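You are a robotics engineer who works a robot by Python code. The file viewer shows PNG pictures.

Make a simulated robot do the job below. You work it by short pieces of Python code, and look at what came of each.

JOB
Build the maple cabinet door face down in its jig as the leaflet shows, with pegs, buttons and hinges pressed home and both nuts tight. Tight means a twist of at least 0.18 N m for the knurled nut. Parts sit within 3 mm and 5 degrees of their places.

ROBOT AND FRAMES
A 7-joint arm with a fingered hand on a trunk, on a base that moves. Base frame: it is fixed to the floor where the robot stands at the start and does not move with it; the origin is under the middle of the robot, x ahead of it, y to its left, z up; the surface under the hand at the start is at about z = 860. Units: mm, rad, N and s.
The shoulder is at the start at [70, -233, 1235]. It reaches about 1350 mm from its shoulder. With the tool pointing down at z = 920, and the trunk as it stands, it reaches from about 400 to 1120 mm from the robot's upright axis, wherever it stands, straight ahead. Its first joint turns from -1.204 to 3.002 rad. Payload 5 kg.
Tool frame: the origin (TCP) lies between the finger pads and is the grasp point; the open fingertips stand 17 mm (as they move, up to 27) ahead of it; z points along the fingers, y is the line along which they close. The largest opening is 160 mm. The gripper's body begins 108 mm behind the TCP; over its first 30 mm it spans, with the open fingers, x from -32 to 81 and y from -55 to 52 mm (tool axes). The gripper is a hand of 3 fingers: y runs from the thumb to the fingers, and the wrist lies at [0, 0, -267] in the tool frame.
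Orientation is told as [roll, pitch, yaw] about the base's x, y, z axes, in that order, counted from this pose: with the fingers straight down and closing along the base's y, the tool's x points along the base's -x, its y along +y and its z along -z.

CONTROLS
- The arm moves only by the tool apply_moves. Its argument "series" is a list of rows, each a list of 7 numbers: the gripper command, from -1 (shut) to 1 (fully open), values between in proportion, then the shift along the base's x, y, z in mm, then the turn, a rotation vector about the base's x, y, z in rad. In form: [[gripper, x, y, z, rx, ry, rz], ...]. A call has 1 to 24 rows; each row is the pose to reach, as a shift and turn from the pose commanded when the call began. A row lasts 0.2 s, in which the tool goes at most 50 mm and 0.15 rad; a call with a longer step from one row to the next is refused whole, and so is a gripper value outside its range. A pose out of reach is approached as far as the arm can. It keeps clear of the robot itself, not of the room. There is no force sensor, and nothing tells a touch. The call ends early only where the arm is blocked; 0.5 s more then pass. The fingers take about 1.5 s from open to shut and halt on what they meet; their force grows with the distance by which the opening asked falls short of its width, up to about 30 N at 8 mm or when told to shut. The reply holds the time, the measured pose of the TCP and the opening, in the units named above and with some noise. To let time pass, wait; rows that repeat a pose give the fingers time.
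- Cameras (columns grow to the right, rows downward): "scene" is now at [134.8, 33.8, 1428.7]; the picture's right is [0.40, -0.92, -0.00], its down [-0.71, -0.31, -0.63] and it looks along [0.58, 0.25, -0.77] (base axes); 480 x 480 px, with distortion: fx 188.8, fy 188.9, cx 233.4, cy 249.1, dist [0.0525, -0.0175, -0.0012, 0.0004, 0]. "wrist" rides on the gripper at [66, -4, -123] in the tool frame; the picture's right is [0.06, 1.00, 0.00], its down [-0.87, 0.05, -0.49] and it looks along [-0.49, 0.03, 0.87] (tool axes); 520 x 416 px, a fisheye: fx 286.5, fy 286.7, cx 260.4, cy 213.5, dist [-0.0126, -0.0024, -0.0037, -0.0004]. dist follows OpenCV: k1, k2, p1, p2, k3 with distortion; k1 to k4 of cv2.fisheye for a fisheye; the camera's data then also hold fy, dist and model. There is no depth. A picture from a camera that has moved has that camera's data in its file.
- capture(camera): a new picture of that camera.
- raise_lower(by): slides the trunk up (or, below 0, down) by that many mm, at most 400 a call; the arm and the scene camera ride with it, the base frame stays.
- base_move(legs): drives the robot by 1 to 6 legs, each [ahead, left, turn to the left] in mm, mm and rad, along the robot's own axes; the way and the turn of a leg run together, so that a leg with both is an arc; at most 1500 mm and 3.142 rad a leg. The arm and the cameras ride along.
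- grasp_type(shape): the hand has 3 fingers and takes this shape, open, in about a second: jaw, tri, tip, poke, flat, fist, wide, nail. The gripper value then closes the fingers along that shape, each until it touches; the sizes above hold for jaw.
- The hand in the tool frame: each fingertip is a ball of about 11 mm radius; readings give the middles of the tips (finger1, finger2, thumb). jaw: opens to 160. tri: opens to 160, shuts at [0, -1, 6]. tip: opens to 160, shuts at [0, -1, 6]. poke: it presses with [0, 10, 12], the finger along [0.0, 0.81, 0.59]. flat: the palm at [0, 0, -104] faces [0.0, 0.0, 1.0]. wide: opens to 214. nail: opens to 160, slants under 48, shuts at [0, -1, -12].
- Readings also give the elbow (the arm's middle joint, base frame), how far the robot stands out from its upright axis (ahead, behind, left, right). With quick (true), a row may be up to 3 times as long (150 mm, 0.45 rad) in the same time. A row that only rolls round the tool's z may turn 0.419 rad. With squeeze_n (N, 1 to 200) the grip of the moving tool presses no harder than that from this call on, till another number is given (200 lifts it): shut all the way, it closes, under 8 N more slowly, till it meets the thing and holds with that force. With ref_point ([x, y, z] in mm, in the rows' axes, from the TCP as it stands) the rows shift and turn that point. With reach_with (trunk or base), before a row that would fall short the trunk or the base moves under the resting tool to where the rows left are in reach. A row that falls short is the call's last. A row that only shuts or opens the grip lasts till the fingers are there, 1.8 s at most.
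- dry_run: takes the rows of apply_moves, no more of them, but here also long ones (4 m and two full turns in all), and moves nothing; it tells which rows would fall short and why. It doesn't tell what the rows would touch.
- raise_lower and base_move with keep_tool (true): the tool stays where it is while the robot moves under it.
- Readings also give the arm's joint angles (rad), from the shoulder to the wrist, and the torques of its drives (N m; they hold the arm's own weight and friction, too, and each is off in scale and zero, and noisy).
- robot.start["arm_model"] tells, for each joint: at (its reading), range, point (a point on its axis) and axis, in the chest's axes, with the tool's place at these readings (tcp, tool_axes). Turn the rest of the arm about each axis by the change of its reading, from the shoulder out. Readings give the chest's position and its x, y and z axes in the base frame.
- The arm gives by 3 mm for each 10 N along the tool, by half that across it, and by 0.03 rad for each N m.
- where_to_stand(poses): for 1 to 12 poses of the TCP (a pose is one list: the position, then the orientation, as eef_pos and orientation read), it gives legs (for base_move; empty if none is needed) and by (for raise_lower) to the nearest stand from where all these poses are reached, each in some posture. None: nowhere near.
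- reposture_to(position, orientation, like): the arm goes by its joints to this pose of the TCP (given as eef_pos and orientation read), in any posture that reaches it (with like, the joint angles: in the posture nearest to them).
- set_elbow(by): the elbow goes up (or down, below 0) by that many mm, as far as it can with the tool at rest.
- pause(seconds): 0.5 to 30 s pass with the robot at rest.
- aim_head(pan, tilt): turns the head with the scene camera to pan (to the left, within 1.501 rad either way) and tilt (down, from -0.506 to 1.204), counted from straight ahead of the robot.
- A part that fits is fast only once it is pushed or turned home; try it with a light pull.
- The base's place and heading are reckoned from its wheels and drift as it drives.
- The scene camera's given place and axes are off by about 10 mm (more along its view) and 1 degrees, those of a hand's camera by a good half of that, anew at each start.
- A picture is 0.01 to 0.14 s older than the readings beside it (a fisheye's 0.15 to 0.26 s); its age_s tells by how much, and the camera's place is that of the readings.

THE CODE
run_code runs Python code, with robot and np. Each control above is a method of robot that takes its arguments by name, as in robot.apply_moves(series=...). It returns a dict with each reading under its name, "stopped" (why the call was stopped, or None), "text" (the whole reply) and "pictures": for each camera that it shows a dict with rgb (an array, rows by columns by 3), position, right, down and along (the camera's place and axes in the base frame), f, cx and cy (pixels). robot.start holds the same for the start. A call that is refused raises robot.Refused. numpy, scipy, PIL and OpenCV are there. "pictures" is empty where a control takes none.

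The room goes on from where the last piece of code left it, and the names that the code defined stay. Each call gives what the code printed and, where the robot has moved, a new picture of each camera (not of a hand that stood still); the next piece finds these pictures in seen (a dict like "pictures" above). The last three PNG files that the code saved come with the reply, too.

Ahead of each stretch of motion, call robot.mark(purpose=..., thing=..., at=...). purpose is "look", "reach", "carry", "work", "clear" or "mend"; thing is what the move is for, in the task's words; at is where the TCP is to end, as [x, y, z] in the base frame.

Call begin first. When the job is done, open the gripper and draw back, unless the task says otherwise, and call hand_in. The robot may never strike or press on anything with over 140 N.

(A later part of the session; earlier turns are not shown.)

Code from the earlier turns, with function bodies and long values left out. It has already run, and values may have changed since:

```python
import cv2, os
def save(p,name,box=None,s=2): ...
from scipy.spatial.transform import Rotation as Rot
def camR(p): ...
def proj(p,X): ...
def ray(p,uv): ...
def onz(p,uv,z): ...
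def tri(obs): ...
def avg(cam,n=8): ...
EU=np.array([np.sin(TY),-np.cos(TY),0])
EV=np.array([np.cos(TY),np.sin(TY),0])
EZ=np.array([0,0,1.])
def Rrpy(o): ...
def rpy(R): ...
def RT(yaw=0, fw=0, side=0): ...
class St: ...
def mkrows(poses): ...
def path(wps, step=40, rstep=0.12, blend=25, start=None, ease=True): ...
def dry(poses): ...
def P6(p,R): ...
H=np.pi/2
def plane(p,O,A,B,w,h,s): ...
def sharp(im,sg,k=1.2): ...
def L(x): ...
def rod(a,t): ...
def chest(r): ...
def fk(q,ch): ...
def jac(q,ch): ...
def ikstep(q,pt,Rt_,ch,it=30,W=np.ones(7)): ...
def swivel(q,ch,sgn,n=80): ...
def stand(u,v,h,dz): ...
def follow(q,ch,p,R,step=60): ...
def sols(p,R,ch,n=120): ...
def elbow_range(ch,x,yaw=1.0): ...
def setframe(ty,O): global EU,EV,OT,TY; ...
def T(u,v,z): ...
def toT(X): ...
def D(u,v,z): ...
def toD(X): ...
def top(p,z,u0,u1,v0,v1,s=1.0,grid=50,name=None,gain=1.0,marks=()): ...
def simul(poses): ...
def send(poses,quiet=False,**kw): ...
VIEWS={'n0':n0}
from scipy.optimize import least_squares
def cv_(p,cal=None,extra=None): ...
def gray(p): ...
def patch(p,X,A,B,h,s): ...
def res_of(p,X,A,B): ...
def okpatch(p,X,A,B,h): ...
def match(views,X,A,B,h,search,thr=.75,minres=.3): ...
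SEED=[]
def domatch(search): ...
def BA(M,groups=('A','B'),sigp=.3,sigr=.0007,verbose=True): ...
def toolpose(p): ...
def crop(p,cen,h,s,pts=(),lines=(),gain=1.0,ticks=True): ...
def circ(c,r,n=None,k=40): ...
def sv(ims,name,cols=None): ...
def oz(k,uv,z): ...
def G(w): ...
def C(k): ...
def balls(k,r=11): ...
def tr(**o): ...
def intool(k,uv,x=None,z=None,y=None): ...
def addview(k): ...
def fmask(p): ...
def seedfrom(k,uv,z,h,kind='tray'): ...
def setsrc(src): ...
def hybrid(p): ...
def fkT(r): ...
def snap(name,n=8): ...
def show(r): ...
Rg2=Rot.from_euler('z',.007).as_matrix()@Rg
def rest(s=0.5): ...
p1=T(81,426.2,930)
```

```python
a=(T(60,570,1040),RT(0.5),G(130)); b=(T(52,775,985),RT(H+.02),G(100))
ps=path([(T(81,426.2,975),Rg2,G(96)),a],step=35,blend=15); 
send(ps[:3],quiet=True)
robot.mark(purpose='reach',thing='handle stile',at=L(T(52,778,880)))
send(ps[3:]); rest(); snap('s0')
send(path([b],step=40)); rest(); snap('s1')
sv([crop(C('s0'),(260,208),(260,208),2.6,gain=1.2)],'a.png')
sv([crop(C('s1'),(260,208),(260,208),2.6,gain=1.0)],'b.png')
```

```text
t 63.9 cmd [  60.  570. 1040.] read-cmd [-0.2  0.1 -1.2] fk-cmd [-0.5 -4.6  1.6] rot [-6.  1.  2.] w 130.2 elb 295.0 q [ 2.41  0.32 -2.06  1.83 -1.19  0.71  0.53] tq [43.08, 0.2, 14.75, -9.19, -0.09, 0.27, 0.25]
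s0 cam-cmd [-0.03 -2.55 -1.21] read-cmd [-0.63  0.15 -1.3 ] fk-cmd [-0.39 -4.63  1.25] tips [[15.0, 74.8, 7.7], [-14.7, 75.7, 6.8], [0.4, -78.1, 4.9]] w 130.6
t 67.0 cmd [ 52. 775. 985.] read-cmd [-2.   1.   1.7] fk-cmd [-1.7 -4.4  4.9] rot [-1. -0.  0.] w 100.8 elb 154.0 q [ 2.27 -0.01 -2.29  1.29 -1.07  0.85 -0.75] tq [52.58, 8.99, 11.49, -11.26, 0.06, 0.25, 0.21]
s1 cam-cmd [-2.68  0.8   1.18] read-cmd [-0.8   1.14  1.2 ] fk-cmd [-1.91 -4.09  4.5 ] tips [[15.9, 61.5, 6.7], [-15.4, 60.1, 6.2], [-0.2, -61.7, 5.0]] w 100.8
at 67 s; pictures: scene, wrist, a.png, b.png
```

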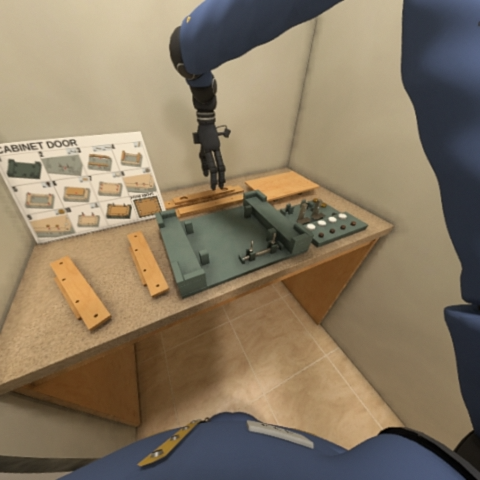

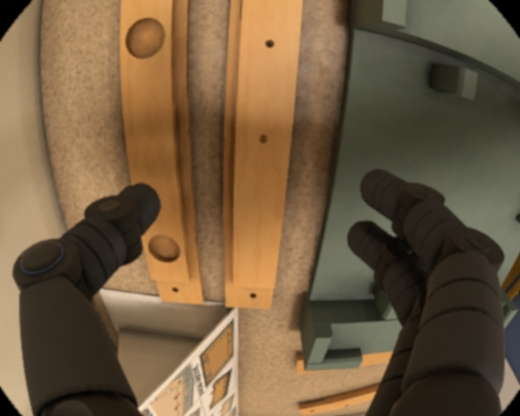

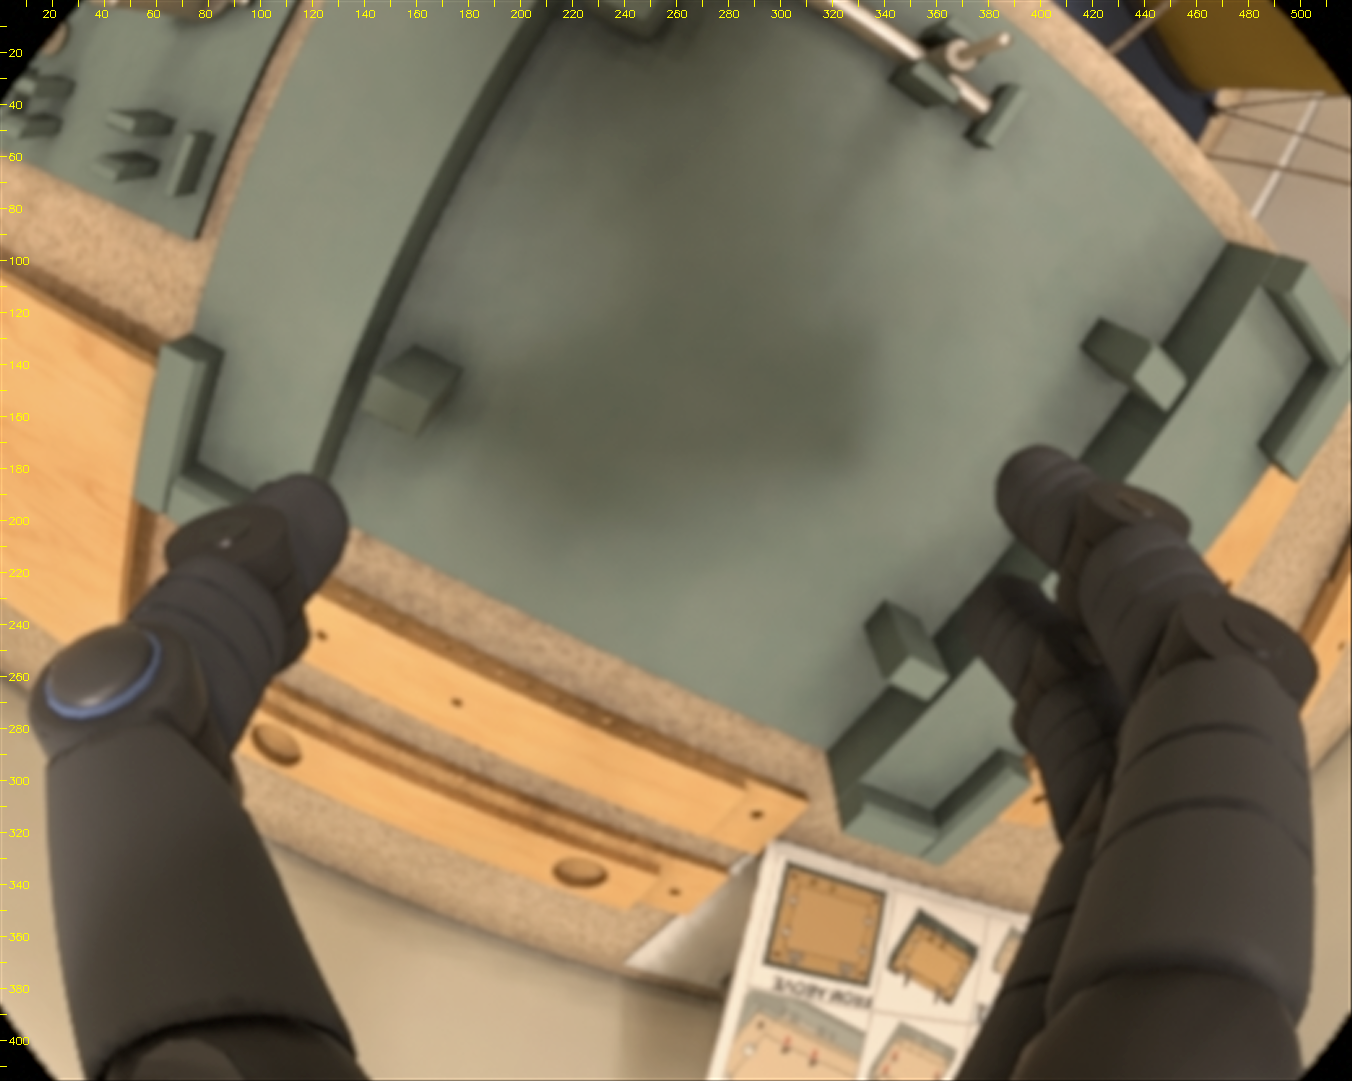

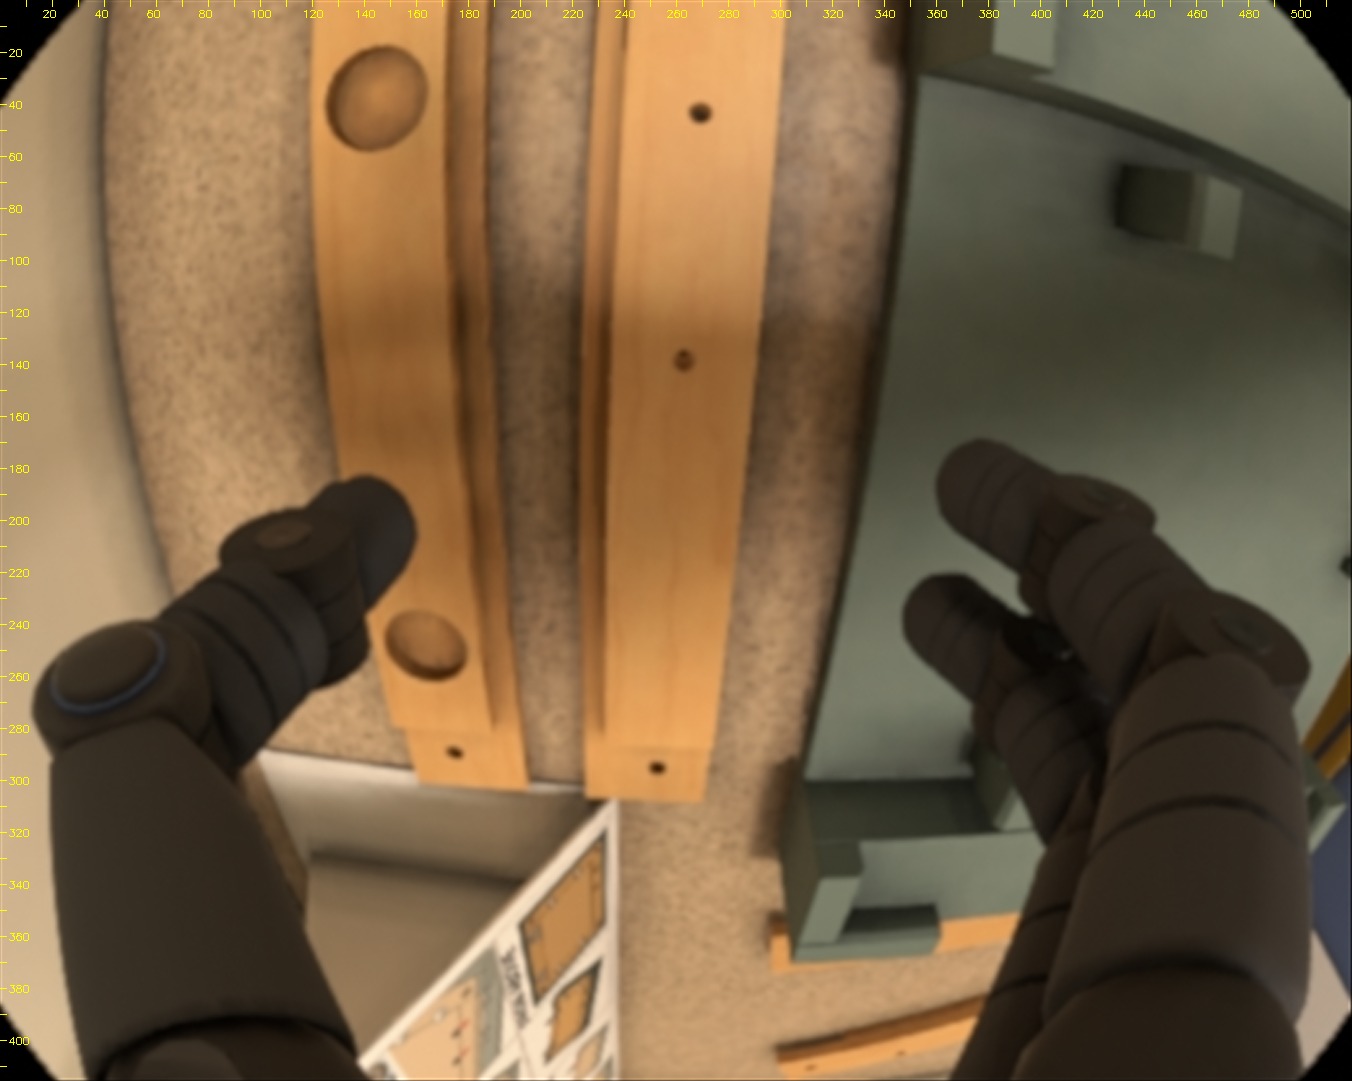

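```python
for k in ('h11','h12','c1','c6','s0','s1'): addview(k)
for k in ('h4','h5','h1'): pass
for u in range(-120,200,22):
    for v in (728,):SEED.append(['tab',T(u,v,858.3),EU,EV,9])
    SEED.append(['tab',T(u,362,858.3),EU,EV,9]); SEED.append(['tab',T(u,925,858.3),EU,EV,14])
for uv,z,h in [((269.3,43.3),877,9),((262.7,138.5),877,9),((252.7,295.3),868,9),((174.5,289.3),868,9),((144.5,37.5),877,22),((164,248),877,22)]: seedfrom('s1',uv,z,h,'hole')
def BA2(M,**kw):
    global EX
    return BA(M,**kw)
src=open('/dev/null').read()
import inspect
M=domatch(6); X=BA(M,sigp=.8,sigr=.0015)
for (i,o),x in zip(M,X):
    if np.linalg.norm(SEED[i][1]-x)<15: SEED[i][1]=x
    if SEED[i][0] in('hole',): print(SEED[i][0],toT(x),list(o))
top(C('s1'),877,-150,230,700,920,3.6,grid=10,name='a.png');
```

```text
he [ 1.07 -2.97  3.2   0.46 -0.35  6.95] sd [0.27 0.66 1.08 0.59 0.76 1.06] [('A', array([-2.09, -3.01, -9.74])), ('B', array([ -3.77,  -2.26, -25.45]))]
  w0 105 med px 0.07 [-0.   -0.    0.46 -0.45  0.18  0.  ]
  leaf 59 med px 0.05 [ 0.52 -0.67 -0.3   0.11  0.36  0.76]
  w1 112 med px 0.06 [-1.3   0.06  0.38 -1.31  1.41  0.02]
  jig0 56 med px 0.13 [ 1.09  0.96  0.52  3.93 -3.27 -4.03]
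  tray0 90 med px 0.13 [-0.31 -0.35 -0.76  0.2  -0.9   2.91]
  n0 78 med px 0.13 [ 0.05 -0.38 -0.63 -0.67  0.51  0.11]
  tray1 93 med px 0.14 [-0.2   1.35 -0.31 -1.18  3.2   0.19]
  h1 31 med px 0.05 [-0.14 -0.29 -0.21  0.05  0.36 -0.7 ]
  h4 27 med px 0.1 [-0.48 -0.99 -0.4  -0.76 -1.3  -0.92]
  h5 34 med px 0.08 [ 0.29 -1.25  0.34 -0.54 -1.2  -0.24]
  h6 99 med px 0.08 [-0.16  0.23  2.42 -0.28  0.98 -1.24]
  h7 71 med px 0.08 [ 0.07 -0.44 -0.28 -0.03  0.95 -0.75]
  h8 74 med px 0.08 [-0.43 -0.18  1.1   0.25 -0.02  0.16]
  h11 93 med px 0.13 [-0.18  0.67 -1.09  0.59  1.04  2.15]
  h12 79 med px 0.11 [ 0.21  0.78  0.16 -0.47 -0.59  1.67]
  c1 27 med px 0.16 [ 1.55  0.12  0.28 -1.27 -2.87  0.99]
  c6 17 med px 0.08 [-0.98 -0.42 -0.14  1.31  1.65 -0.51]
  s0 51 med px 0.14 [-0.4  -0.31 -1.8   0.38  0.99 -0.02]
  s1 38 med px 0.08 [ 0.91  1.2   0.19  0.15 -0.98 -0.54]
table z [857.92 858.32 859.1 ]
hole [ 70.4  778.53 878.58] ['s1', 's0', 'tray0', 'n0', 'w0', 'jig0', 'tray1']
hole [151.58 780.75 878.45] ['s1', 'tray0', 'n0', 'w0']
hole [217.5  776.76 869.09] ['h6', 'w0']
hole [-115.12  860.05  867.8 ] ['s1', 's0']
hole [-260.63  677.78  877.94] ['w0', 'w1', 'jig0']
hole [-264.21  604.31  877.98] ['w0', 'w1']
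hole [-223.04  430.6   879.39] ['w1', 'jig0']
hole [-461.04  630.33  877.72] ['w1', 'w0']
hole [-443.8   556.67  877.91] ['w1', 'w0']
hole [138.51 774.84 878.66] ['s1', 'tray0', 'n0', 'w0']
hole [ 61.36 773.78 878.49] ['s1', 'w0', 'tray0', 'jig0', 'n0', 'tray1']
hole [-121.55  769.91  868.22] ['leaf', 's1', 'w0', 'jig0', 's0', 'w1', 'tray0', 'n0']
hole [-123.69  863.69  868.16] ['s1', 'w0', 'jig0', 's0']
hole [143.67 873.41 877.86] ['s1', 'w0']
at 67 s; pictures: a.png
```

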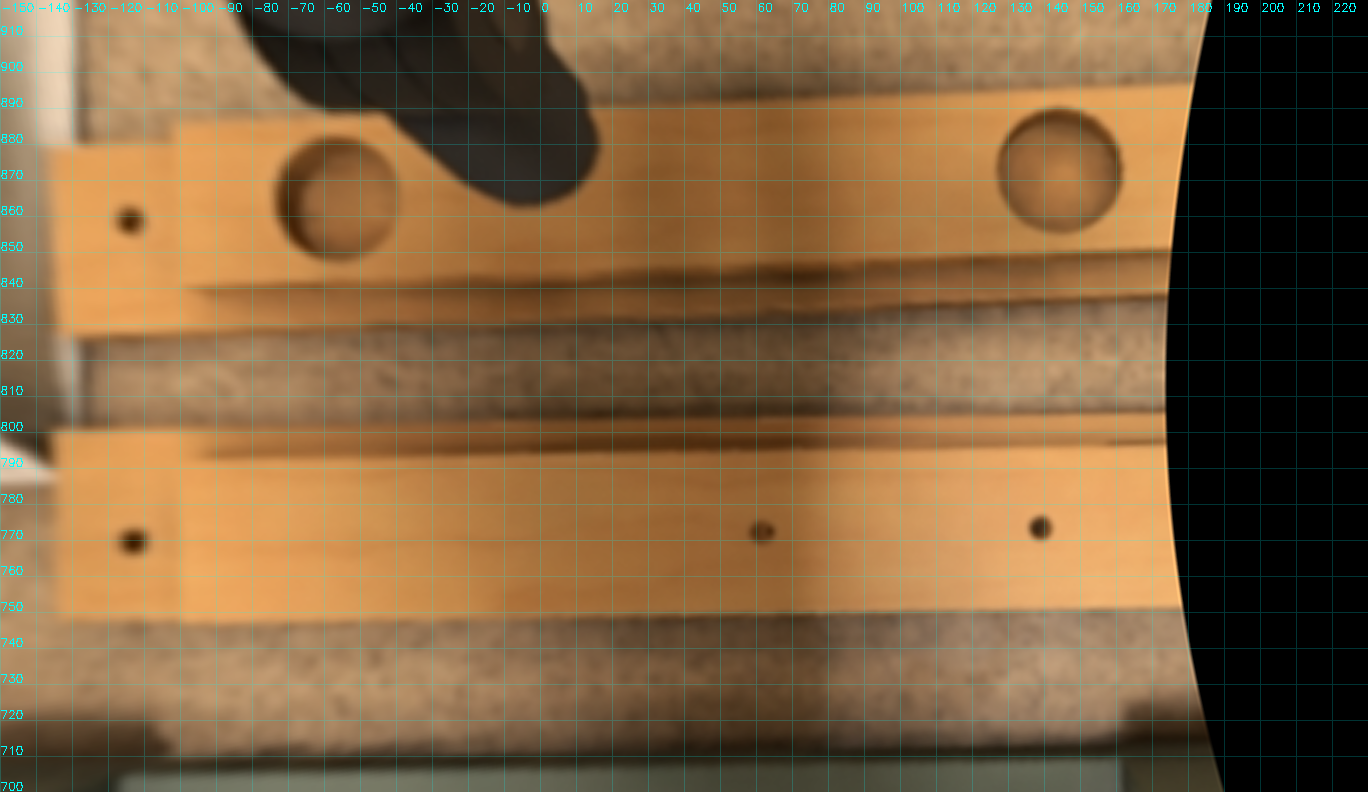

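```python
Rs=RT(H+.014,-0.03)
send(path([(T(45,776.5,905),Rs,G(64))],step=20)); rest(); snap('s2')
def tipsW(k):
    p=VIEWS[k]; P,R=toolpose(p); return toT(np.array(p['read']['fingertips'])@R.T+P)
print(tipsW('s2'))
t=tipsW('s2')
top(C('s2'),868.3,-60,170,720,880,6,grid=10,name='a.png',marks=[x[:2] for x in t]);
```

```text
t 69.3 cmd [ 45.  776.5 905. ] read-cmd [ 0.1  1.1 -0.5] fk-cmd [-0.5 -4.2  3.9] rot [ 2. -1. -2.] w 62.6 elb 167.0 q [ 2.17 -0.02 -2.28  1.31 -1.05  0.77 -0.7 ] tq [55.33, 10.56, 11.65, -10.33, -0.21, 0.24, 0.23]
s2 cam-cmd [-0.81 -0.09  0.43] read-cmd [-0.12  0.4   0.5 ] fk-cmd [-0.3  -3.62  4.98] tips [[14.9, 42.2, 6.4], [-15.2, 42.1, 5.6], [-0.3, -42.7, 3.2]] w 63.7
[[ 60.54 734.36 899.88]
 [ 30.45 734.02 900.7 ]
 [ 44.04 819.07 900.5 ]]
at 70 s; pictures: scene, wrist, a.png
```

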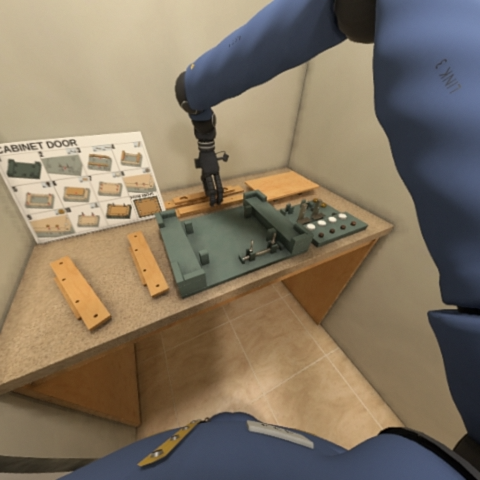

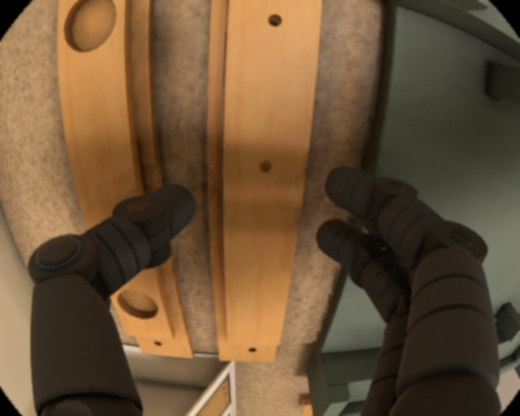

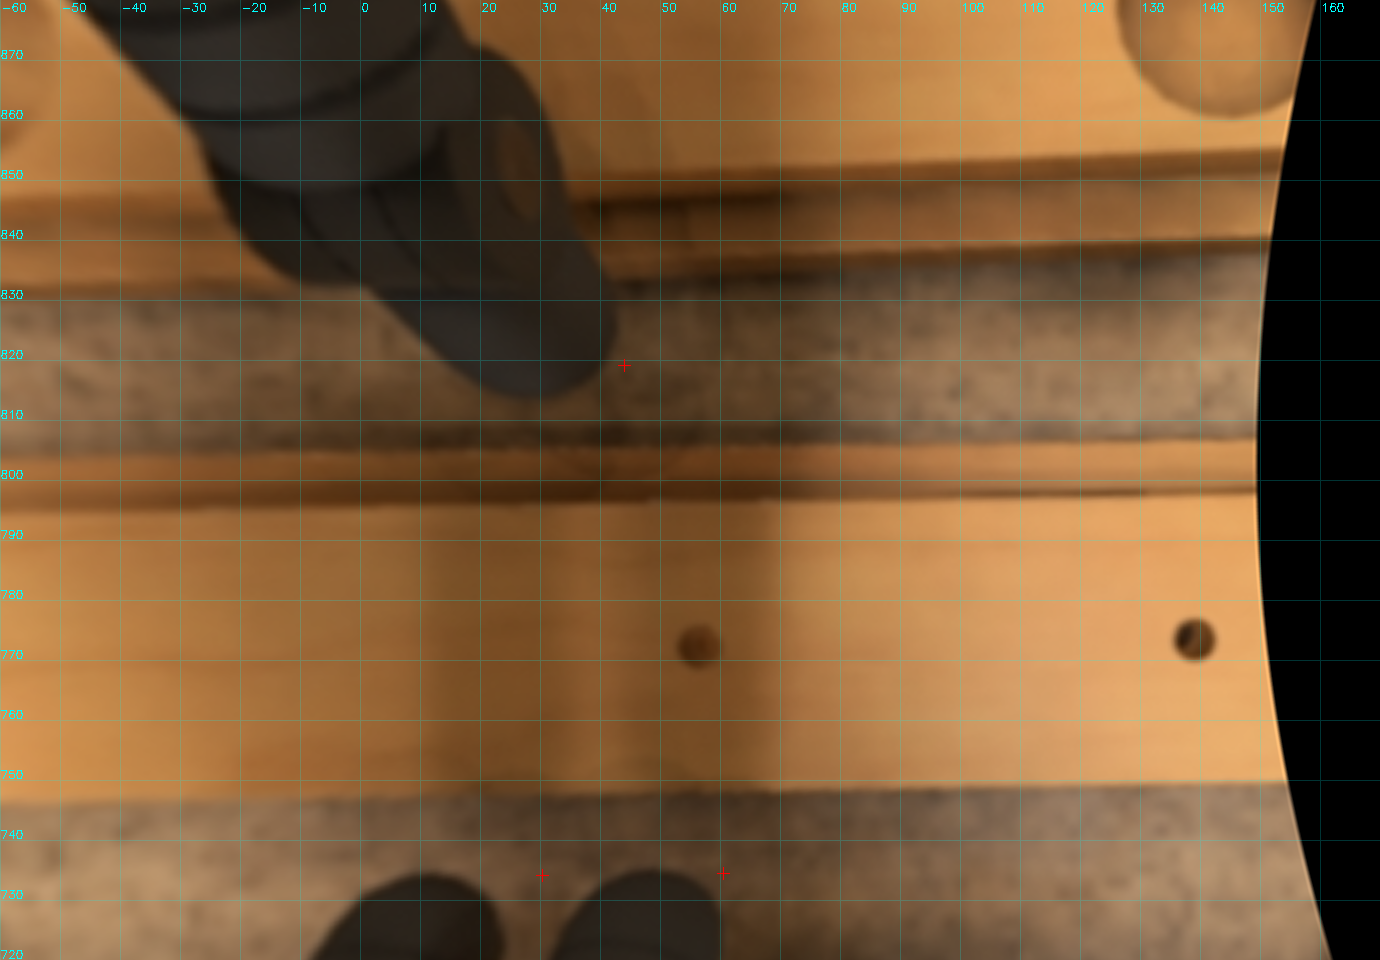

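```python
p0=T(45,777.6,873.8)
send([(T(45,777.6,892),Rs,G(64)),(T(45,777.6,880),Rs,G(64)),(p0,Rs,G(64))])
send([(p0,Rs,-1)]*4,squeeze_n=24); snap('s3')
robot.mark(purpose='carry',thing='handle stile',at=L(T(25,428,925)))
send([(p0+[0,0,z],Rs,-1) for z in (4,11,20,30)]); rest(); snap('s4')
sv([crop(C(k),(260,208),(110,208),3) for k in ('s3','s4')],'b.png')
```

```text
t 70.8 cmd [ 45.  777.6 873.8] read-cmd [-0.3  1.3  4.1] fk-cmd [-2.1 -3.   6.8] rot [11. -0. -2.] w 63.5 elb 186.0 q [ 2.12  0.01 -2.23  1.31 -1.08  0.7  -0.72] tq [49.04, 5.41, 11.44, -6.29, 0.2, 0.68, 0.14]
t 72.4 cmd [ 45.  777.6 873.8] read-cmd [-1.3  1.9  3.7] fk-cmd [-2.1 -2.5  6.8] rot [13.  2.  1.] w 50.9 elb 184.0 q [ 2.12  0.01 -2.23  1.31 -1.08  0.69 -0.72] tq [49.32, 5.55, 10.67, -6.69, -0.76, 1.16, 0.18]
s3 cam-cmd [-0.11  1.71  4.37] read-cmd [-1.3   1.95  3.7 ] fk-cmd [-2.07 -2.53  6.75] tips [[14.9, 34.0, 7.1], [-14.8, 34.3, 5.8], [-0.1, -36.8, 4.3]] w 50.9
t 74.3 cmd [ 45.  777.6 903.8] read-cmd [-1.5 -0.7  0.1] fk-cmd [-0.5 -5.8  5.8] rot [-0.  1.  0.] w 43.6 elb 179.0 q [ 2.15  0.   -2.23  1.3  -1.11  0.74 -0.74] tq [58.16, 8.33, 14.04, -10.5, -0.08, 0.16, 0.23]
s4 cam-cmd [-0.84 -1.31  0.23] read-cmd [-1.57 -0.61  0.2 ] fk-cmd [-1.78 -5.79  5.45] tips [[15.9, 31.4, 5.4], [-15.2, 31.5, 6.3], [-0.3, -31.0, 3.7]] w 43.6
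at 75 s; pictures: scene, wrist, b.png
```

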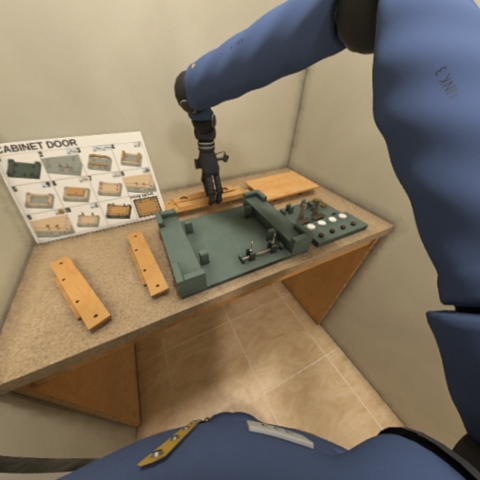

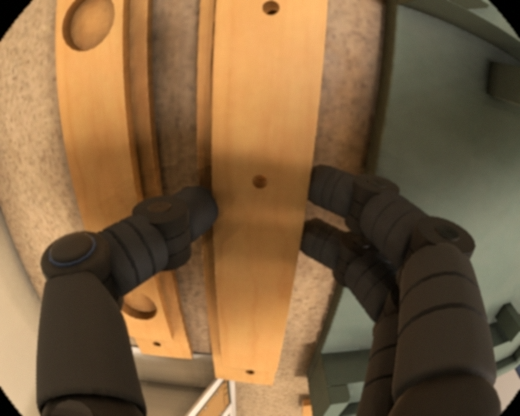

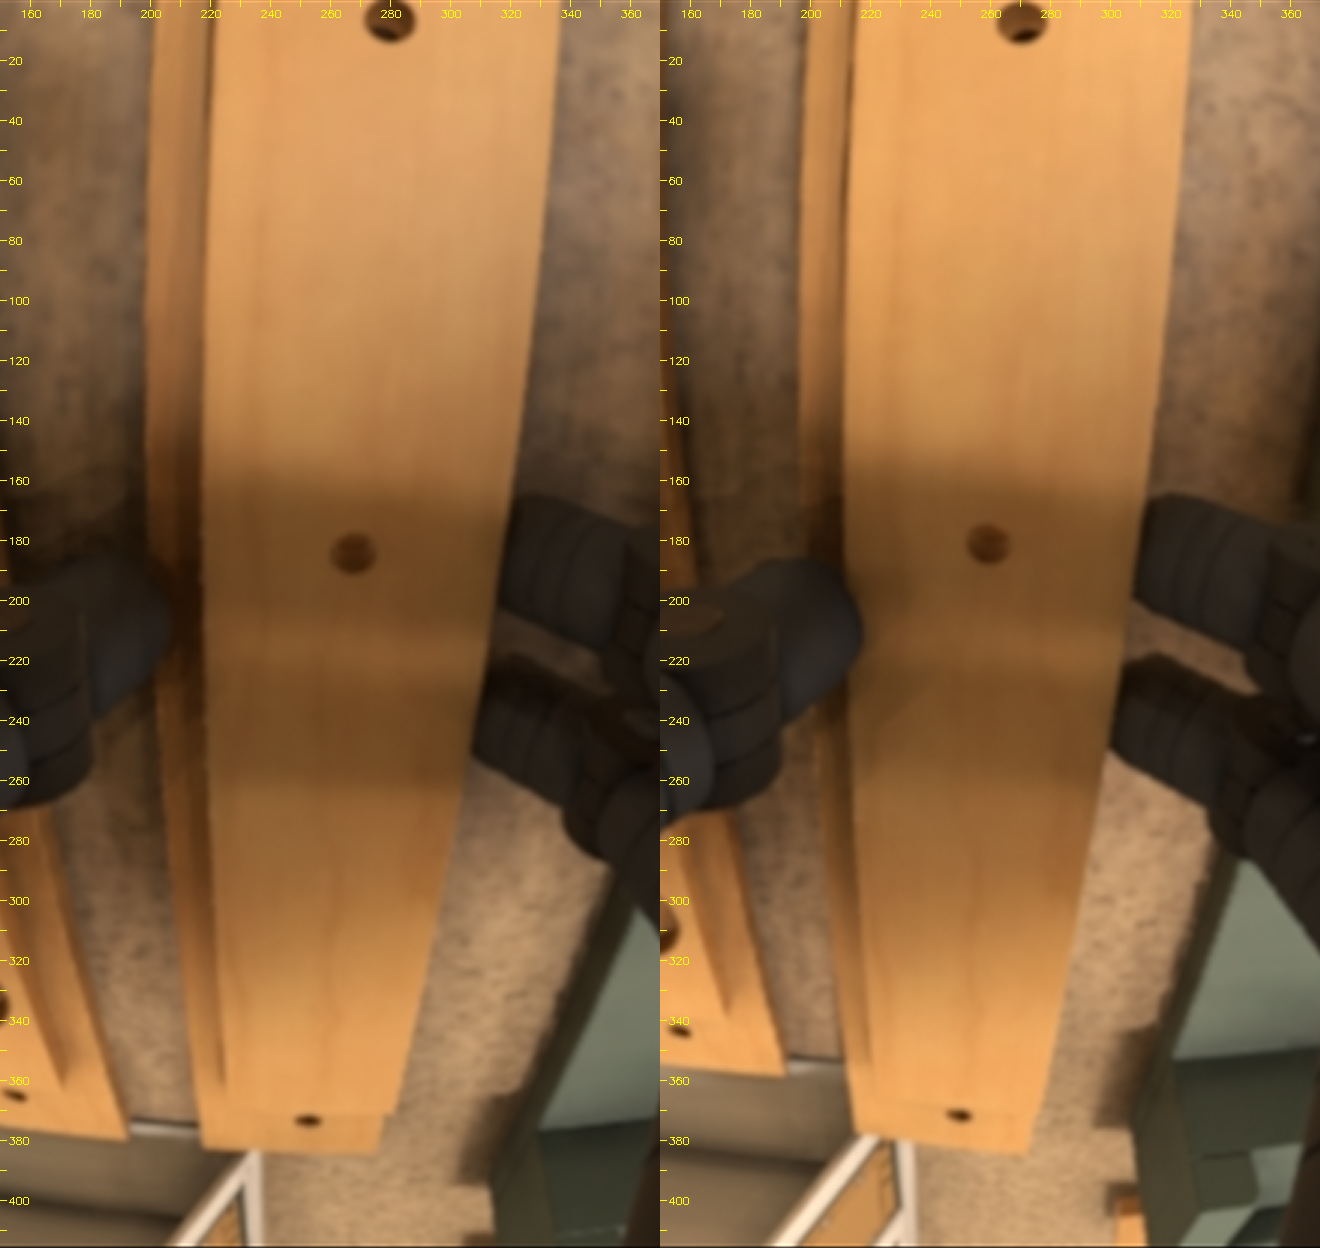

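```python
from scipy.ndimage import map_coordinates
def logrgb(p):
    if 'lrgb' not in p: p['lrgb']=np.log(p['rgb'].astype(np.float32)+12)
    return p['lrgb']
def edge_search(p,uv,nrm,r,pol=0):
    im=logrgb(p); ts=np.arange(-r-1,r+1.01,.25); tang=np.stack([-nrm[:,1],nrm[:,0]],1); prof=0
    for o in (-1,0,1):
        xy=uv[:,None,:]+ts[None,:,None]*nrm[:,None,:]+o*tang[:,None,:]
        prof=prof+np.stack([map_coordinates(im[...,c],[xy[...,1],xy[...,0]],order=1,mode='nearest') for c in range(3)],-1)
    prof=np.exp(prof/3); prof=prof/prof.mean((1,2),keepdims=True)
    d=prof[:,8:]-prof[:,:-8]; tt=ts[4:-4]
    g=np.linalg.norm(d,axis=2)
    if np.any(pol): g=np.where((d.sum(2)*np.reshape(pol,(-1,1))>=0),g,0)
    i=np.clip(g.argmax(1),1,len(tt)-2); a=np.arange(len(uv)); ok=(g.argmax(1)==i)
    y0,y1,y2=g[a,i-1],g[a,i],g[a,i+1]; den=y0-2*y1+y2; t=tt[i]+.25*np.where(den<0,(y0-y2)/(2*den-1e-12),0)
    return uv+nrm*t[:,None],np.where(ok,y1,0)
def seg(A,B,n=10,pol=0):
    A,B=np.array(A,float),np.array(B,float); t=(np.arange(n)+.5)[:,None]/n; P=A+(B-A)*t
    return P,np.tile((B-A)/np.linalg.norm(B-A),(n,1)),np.full(n,pol)
def ring(c,r,n=12,a0=0,a1=360,pol=0):
    t=np.radians(a0+(a1-a0)*(np.arange(n)+.5)/n); c=np.array(c,float)
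    return c+r*np.stack([np.cos(t),np.sin(t),0*t],1),np.stack([-np.sin(t),np.cos(t),0*t],1),np.full(n,pol)
def cat(L_): return [np.concatenate([l[i] for l in L_]) for i in range(3)]
def TW(P): return OT+P[...,0:1]*EU+P[...,1:2]*EV+P[...,2:3]*EZ
def fit(model,x0,views,rs=(4,2.5,1.5),prior=None,gmin=.04,usemask=False,draw=None,verbose=True):
    # model(x,view)-> points, tangents, polarity in table coordinates
    x=np.array(x0,float); cams={k:C(k) for k in views}
    for r in rs:
        obs={}
        for k,p in cams.items():
            P,Tn,pol=model(x,k); uv=proj(p,TW(P)); t=proj(p,TW(P+Tn*.5))-uv; t/=np.linalg.norm(t,axis=1)[:,None]; n=np.stack([-t[:,1],t[:,0]],1)
            m,g=edge_search(p,uv,n,r,pol); ok=(g>gmin)&(uv[:,0]>2)&(uv[:,0]<517)&(uv[:,1]>2)&(uv[:,1]<413)&(np.hypot(uv[:,0]-260,uv[:,1]-213)<300)
            if usemask:
                mk=fmask(p); ok&=mk[np.clip(uv[:,1].astype(int),0,415),np.clip(uv[:,0].astype(int),0,519)]==0
            obs[k]=(m,n,ok)
        def res(x):
            out=[]
            for k,p in cams.items():
                m,n,ok=obs[k]; out.append((((proj(p,TW(model(x,k)[0]))-m)*n).sum(1))[ok]/.3)
            if prior is not None: out.append((x-np.array(x0))/np.array(prior))
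            return np.concatenate(out)
        s=least_squares(res,x,loss='soft_l1',f_scale=1.0,x_scale='jac'); x=s.x
    e=res(x)[:sum(o[2].sum() for o in obs.values())]*.3
    try: sd=np.sqrt(np.diag(np.linalg.inv(s.jac.T@s.jac)))
    except Exception: sd=None
    if verbose: print('fit',x.round(2),'sd',None if sd is None else sd.round(2),'n',len(e),'med px',np.median(np.abs(e)).round(2))
    fit.obs=obs; fit.cams=cams; fit.model=model; fit.x=x
    return x
def drawfit(k,cen=(260,208),h=(260,208),s=2.6,gain=1.0):
    p=fit.cams[k]; im=crop(p,cen,h,s,gain=gain); hx,hy=(h,h) if np.isscalar(h) else h; o=np.array([int(round(cen[0]))-hx,int(round(cen[1]))-hy])
    uv=(proj(p,TW(fit.model(fit.x,k)[0]))-o)*s; m,n,ok=fit.obs[k]
    for a,b,c in zip(uv,(m-o)*s,ok):
        if c: cv2.circle(im,(int(round(b[0])),int(round(b[1]))),2,(255,0,0),-1)
        if abs(a).max()<5000: cv2.circle(im,(int(round(a[0])),int(round(a[1]))),1,(0,255,255),-1)
    return im
def rigid(x,P,Tn,pol):
    R=Rot.from_rotvec(np.array(x[3:6])*1e-3).as_matrix(); return P@R.T+x[:3],Tn@R.T,pol
def hstile(d=(22.8,22.8,32.5,16.7,93.8,167,190,3.4)):
    yo,yi,yl,h1,h2,xp,xe,rh=d
    return cat([seg((-140,-yo,20),(110,-yo,20),30),seg((-135,yi,20),(110,yi,20),24),seg((-185,yl,10),(110,yl,10),30),ring((h1,0,20),rh,12),ring((h2,0,20),rh,12),ring((-xp,0,10),3.6,8),seg((-xe,-20,10),(-xe,30,10),8)])
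xs=fit(lambda x,k:rigid([x[0],x[1],858.3,0,0,x[2]],*hstile(x[3:])),[44.7,772.2,14,22.8,22.8,32.5,16.7,93.8,167,190,3.4],['s1','s2'],prior=[5,5,20,1,1,2,.1,2,2,3,1],usemask=True,rs=(2.5,2,1.5))
HD=xs[3:]; a=drawfit('s2',(260,208),(110,208),3)
def pnp(k,Pl,uv,x0,prior=(30,30,30,300,300,300)):
    p=C(k); Pl=np.array(Pl,float)
    f=lambda x:np.r_[(proj(p,TW(rigid(x,Pl,Pl,0)[0]))-np.array(uv)).ravel(),(x-np.array(x0))/prior]
    s=least_squares(f,np.array(x0,float)); print('pnp',s.x,np.abs(s.fun[:-6]).max().round(1)); return s.x
x0=pnp('s4',[(HD[3],0,20),(HD[4],0,20),(-HD[5],0,10),(-HD[6],HD[2],10),(-HD[6],-HD[0],10)],[(259.3,181.5),(270.3,7.5),(249.7,371.7),(214.5,377),(272.3,385)],[45,775,885,0,0,14])
x4=fit(lambda x,k:rigid(x,*hstile(HD)),x0,['s4'],usemask=True,rs=(3,2,1.5))
sv([a,drawfit('s4',(260,208),(110,208),3)],'a.png')
```

```text
fit [ 43.53 772.54  15.95  22.64  22.33  32.33  16.7   93.99 166.9  189.18   3.2 ] sd [0.13 0.05 0.37 0.08 0.07 0.08 0.1  0.15 0.44 0.56 0.04] n 229 med px 0.47
pnp [  44.61  774.83  882.24 -139.47    6.35   13.45] 0.7
fit [  44.67  775.13  882.3  -124.65    6.43   14.64] sd [0.05 0.06 0.1  3.97 0.73 0.33] n 108 med px 0.18
at 75 s; pictures: a.png
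```

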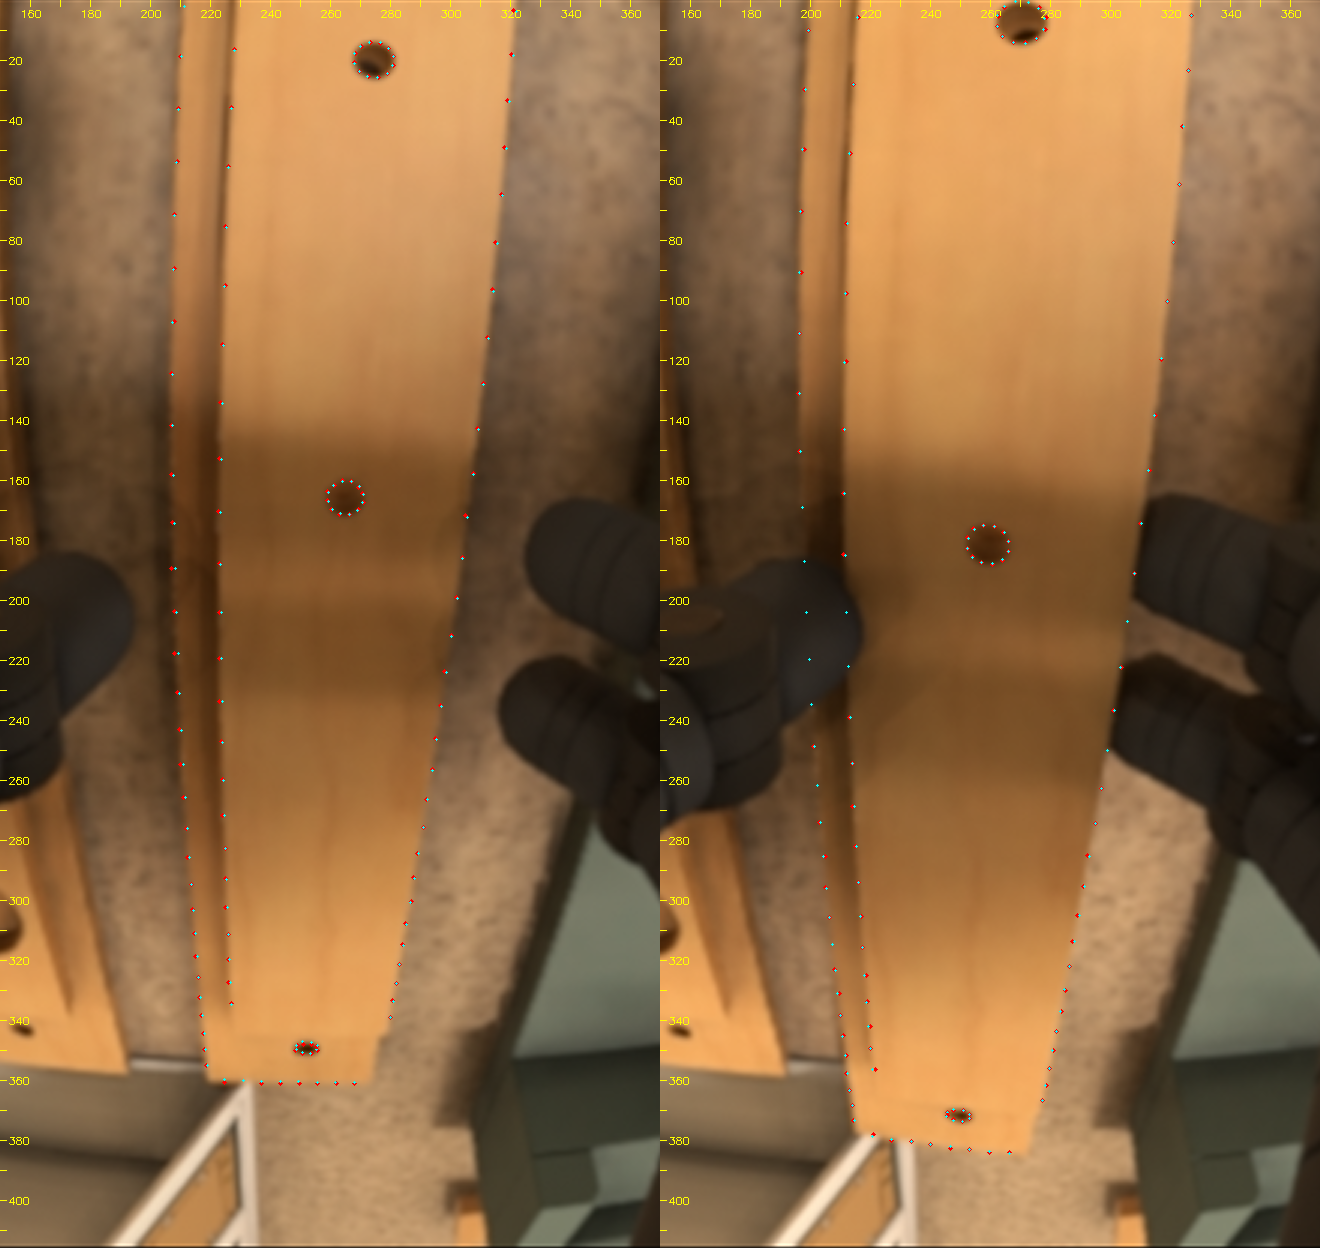

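```python
ims=[top(C(k),921,-210,260,360,730,1.5,grid=20,gain=1.4) for k in ('s0','n0','jig0','w0')]
sv(ims,'a.png',2)
sv([crop(C('s0'),(470,140),(55,55),6,gain=1.5),crop(C('c6'),(80,175),(75,55),5,gain=1.6),crop(C('n0'),(390,55),(55,55),6,gain=1.5),crop(C('n0'),(150,185),(55,55),6,gain=1.5)],'b.png',2)
```

```text
at 75 s; pictures: a.png, b.png
```

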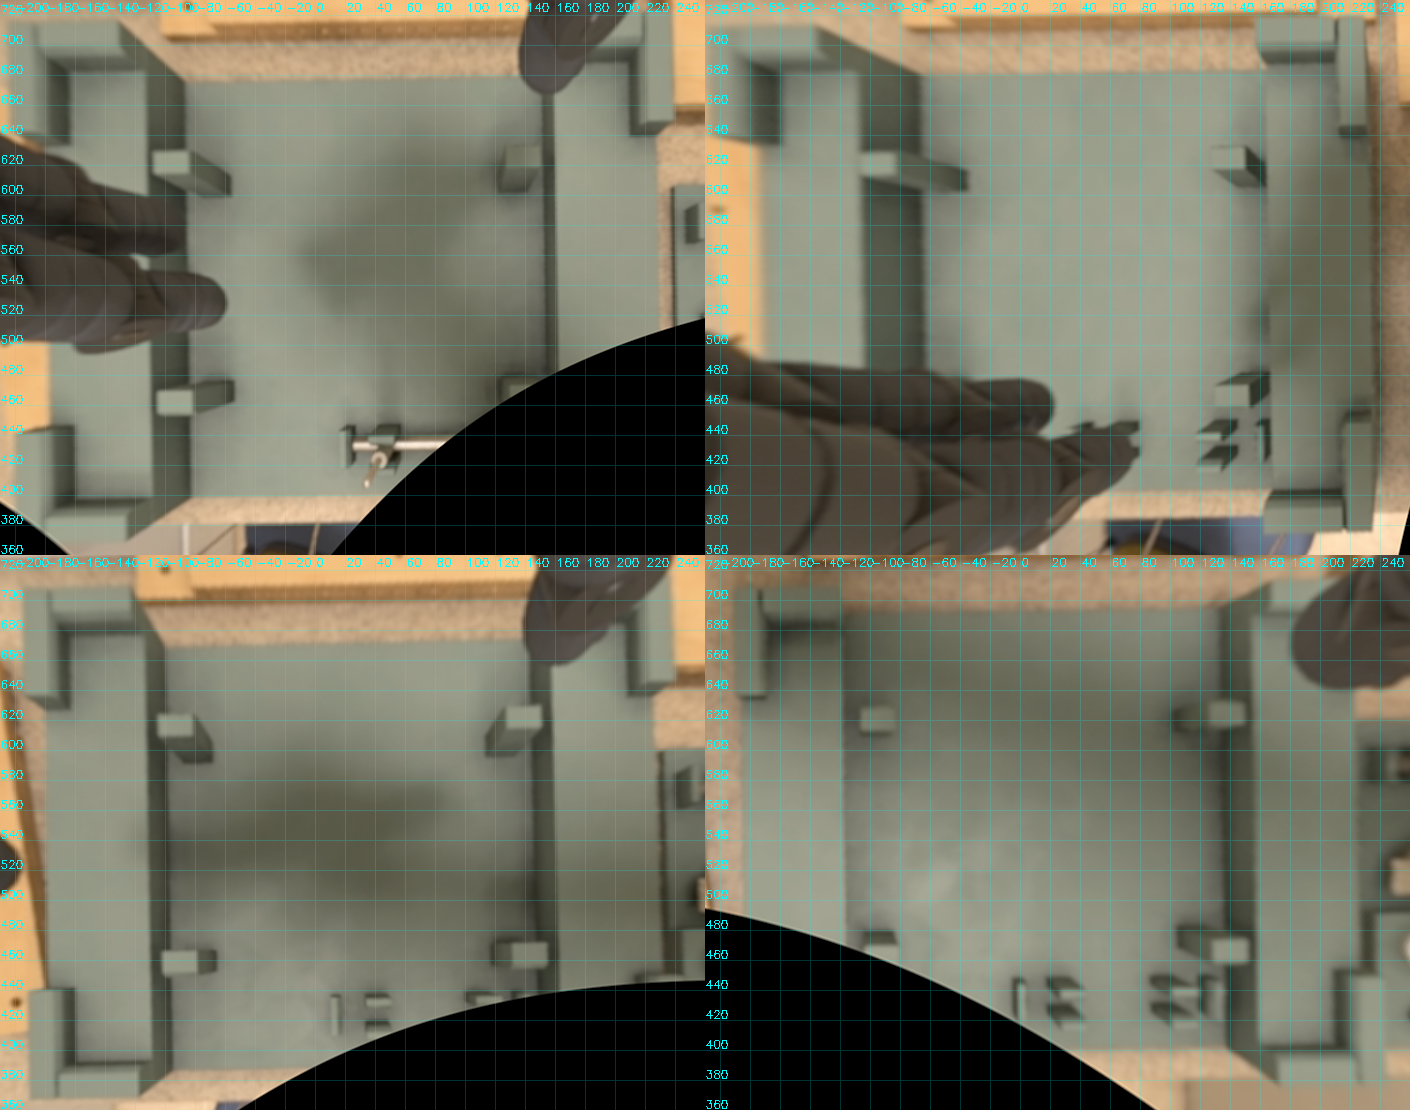

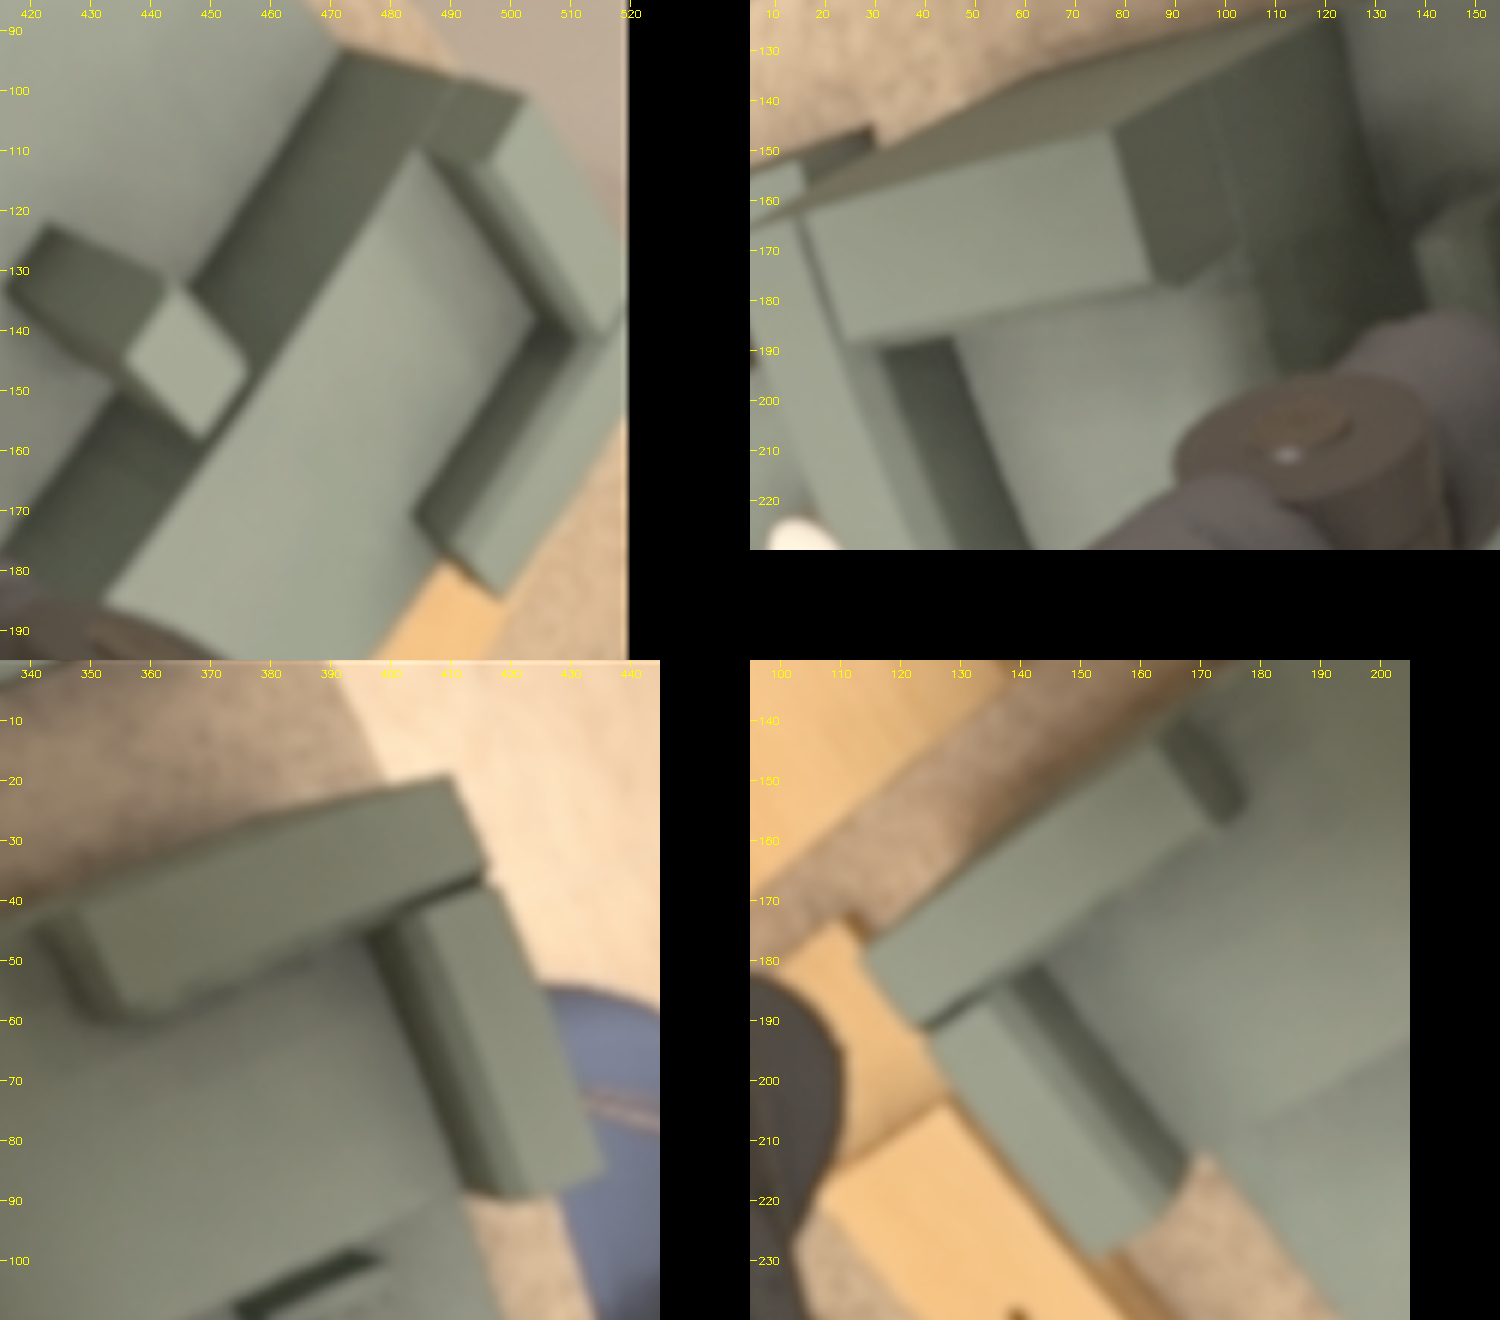

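```python
JN=['cu','cv','th','xb','zb','zfl','xf','yf','px0','px1','py0','py1','zp','yo']
def jigm(x,k):
    cu,cv,th,xb,zb,zfl,xf,yf,px0,px1,py0,py1,zp,yo=x; c=toT(C(k)['position'])-[23,543,0]; S=[]
    for sx in(-1,1):
        S.append(seg((sx*xb,-135,zb),(sx*xb,135,zb),16))
        if sx*c[0]<135: S.append(seg((sx*xb,-55,zfl),(sx*xb,55,zfl),6))
        for sy in(-1,1):
            if sx*c[0]<175: S.append(seg((sx*xf,sy*103,zb),(sx*xf,sy*138,zb),6))
            if sy*c[1]<130: S.append(seg((sx*147,sy*yf,zb),(sx*185,sy*yf,zb),6))
            S+= [seg((sx*(px0+2),sy*py0,zp),(sx*(px1-2),sy*py0,zp),4),seg((sx*(px0+2),sy*py1,zp),(sx*(px1-2),sy*py1,zp),4),seg((sx*px0,sy*(py0+2),zp),(sx*px0,sy*(py1-2),zp),3),seg((sx*px1,sy*(py0+2),zp),(sx*px1,sy*(py1-2),zp),3)]
    for sy in(-1,1):
        if sy*c[1]<160: S.append(seg((-120,sy*yo,zfl),(100,sy*yo,zfl),14))
    return rigid([cu,cv,0,0,0,th],*cat(S))
xj=[23,543.5,15,141,908.5,872.5,192,146,105.5,129.5,72.5,87.5,922,165]
vs=['s0','n0','c6','s1','jig0']
xj=fit(jigm,xj,vs,rs=(4,3,2,1.5),usemask=True,gmin=.06); print(dict(zip(JN,xj.round(1))))
sv([drawfit('s0',gain=1.3),],'a.png'); sv([drawfit('n0',gain=1.3)],'b.png'); sv([drawfit('c6',gain=1.3)],'c.png')
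for k in vs:
    print(k,end=' '); fit(lambda x,k:jigm(np.r_[x,xj[3:]],k),xj[:3],[k],rs=(3,2),usemask=True,gmin=.06)
```

```text
fit [ 24.36 543.4   16.22 139.19 913.16 878.22 190.12 146.17 104.55 127.52  71.94  86.12 921.54 163.77] sd [0.04 0.05 0.34 0.07 0.13 0.21 0.14 0.14 0.12 0.1  0.09 0.11 0.11 0.15] n 424 med px 0.32
{'cu': np.float64(24.4), 'cv': np.float64(543.4), 'th': np.float64(16.2), 'xb': np.float64(139.2), 'zb': np.float64(913.2), 'zfl': np.float64(878.2), 'xf': np.float64(190.1), 'yf': np.float64(146.2), 'px0': np.float64(104.5), 'px1': np.float64(127.5), 'py0': np.float64(71.9), 'py1': np.float64(86.1), 'zp': np.float64(921.5), 'yo': np.float64(163.8)}
s0 fit [ 23.96 543.8   15.72] sd [0.11 0.08 0.67] n 121 med px 0.57
n0 fit [ 24.17 543.22  18.18] sd [0.09 0.08 0.59] n 115 med px 0.23
c6 fit [ 23.53 543.    17.02] sd [0.06 0.12 0.66] n 84 med px 0.26
s1 fit [ 24.85 542.3   16.5 ] sd [0.13 0.15 1.19] n 61 med px 0.28
jig0 fit [ 24.7  539.72  20.23] sd [0.07 0.11 0.66] n 142 med px 0.38
at 75 s; pictures: a.png, b.png, c.png
```

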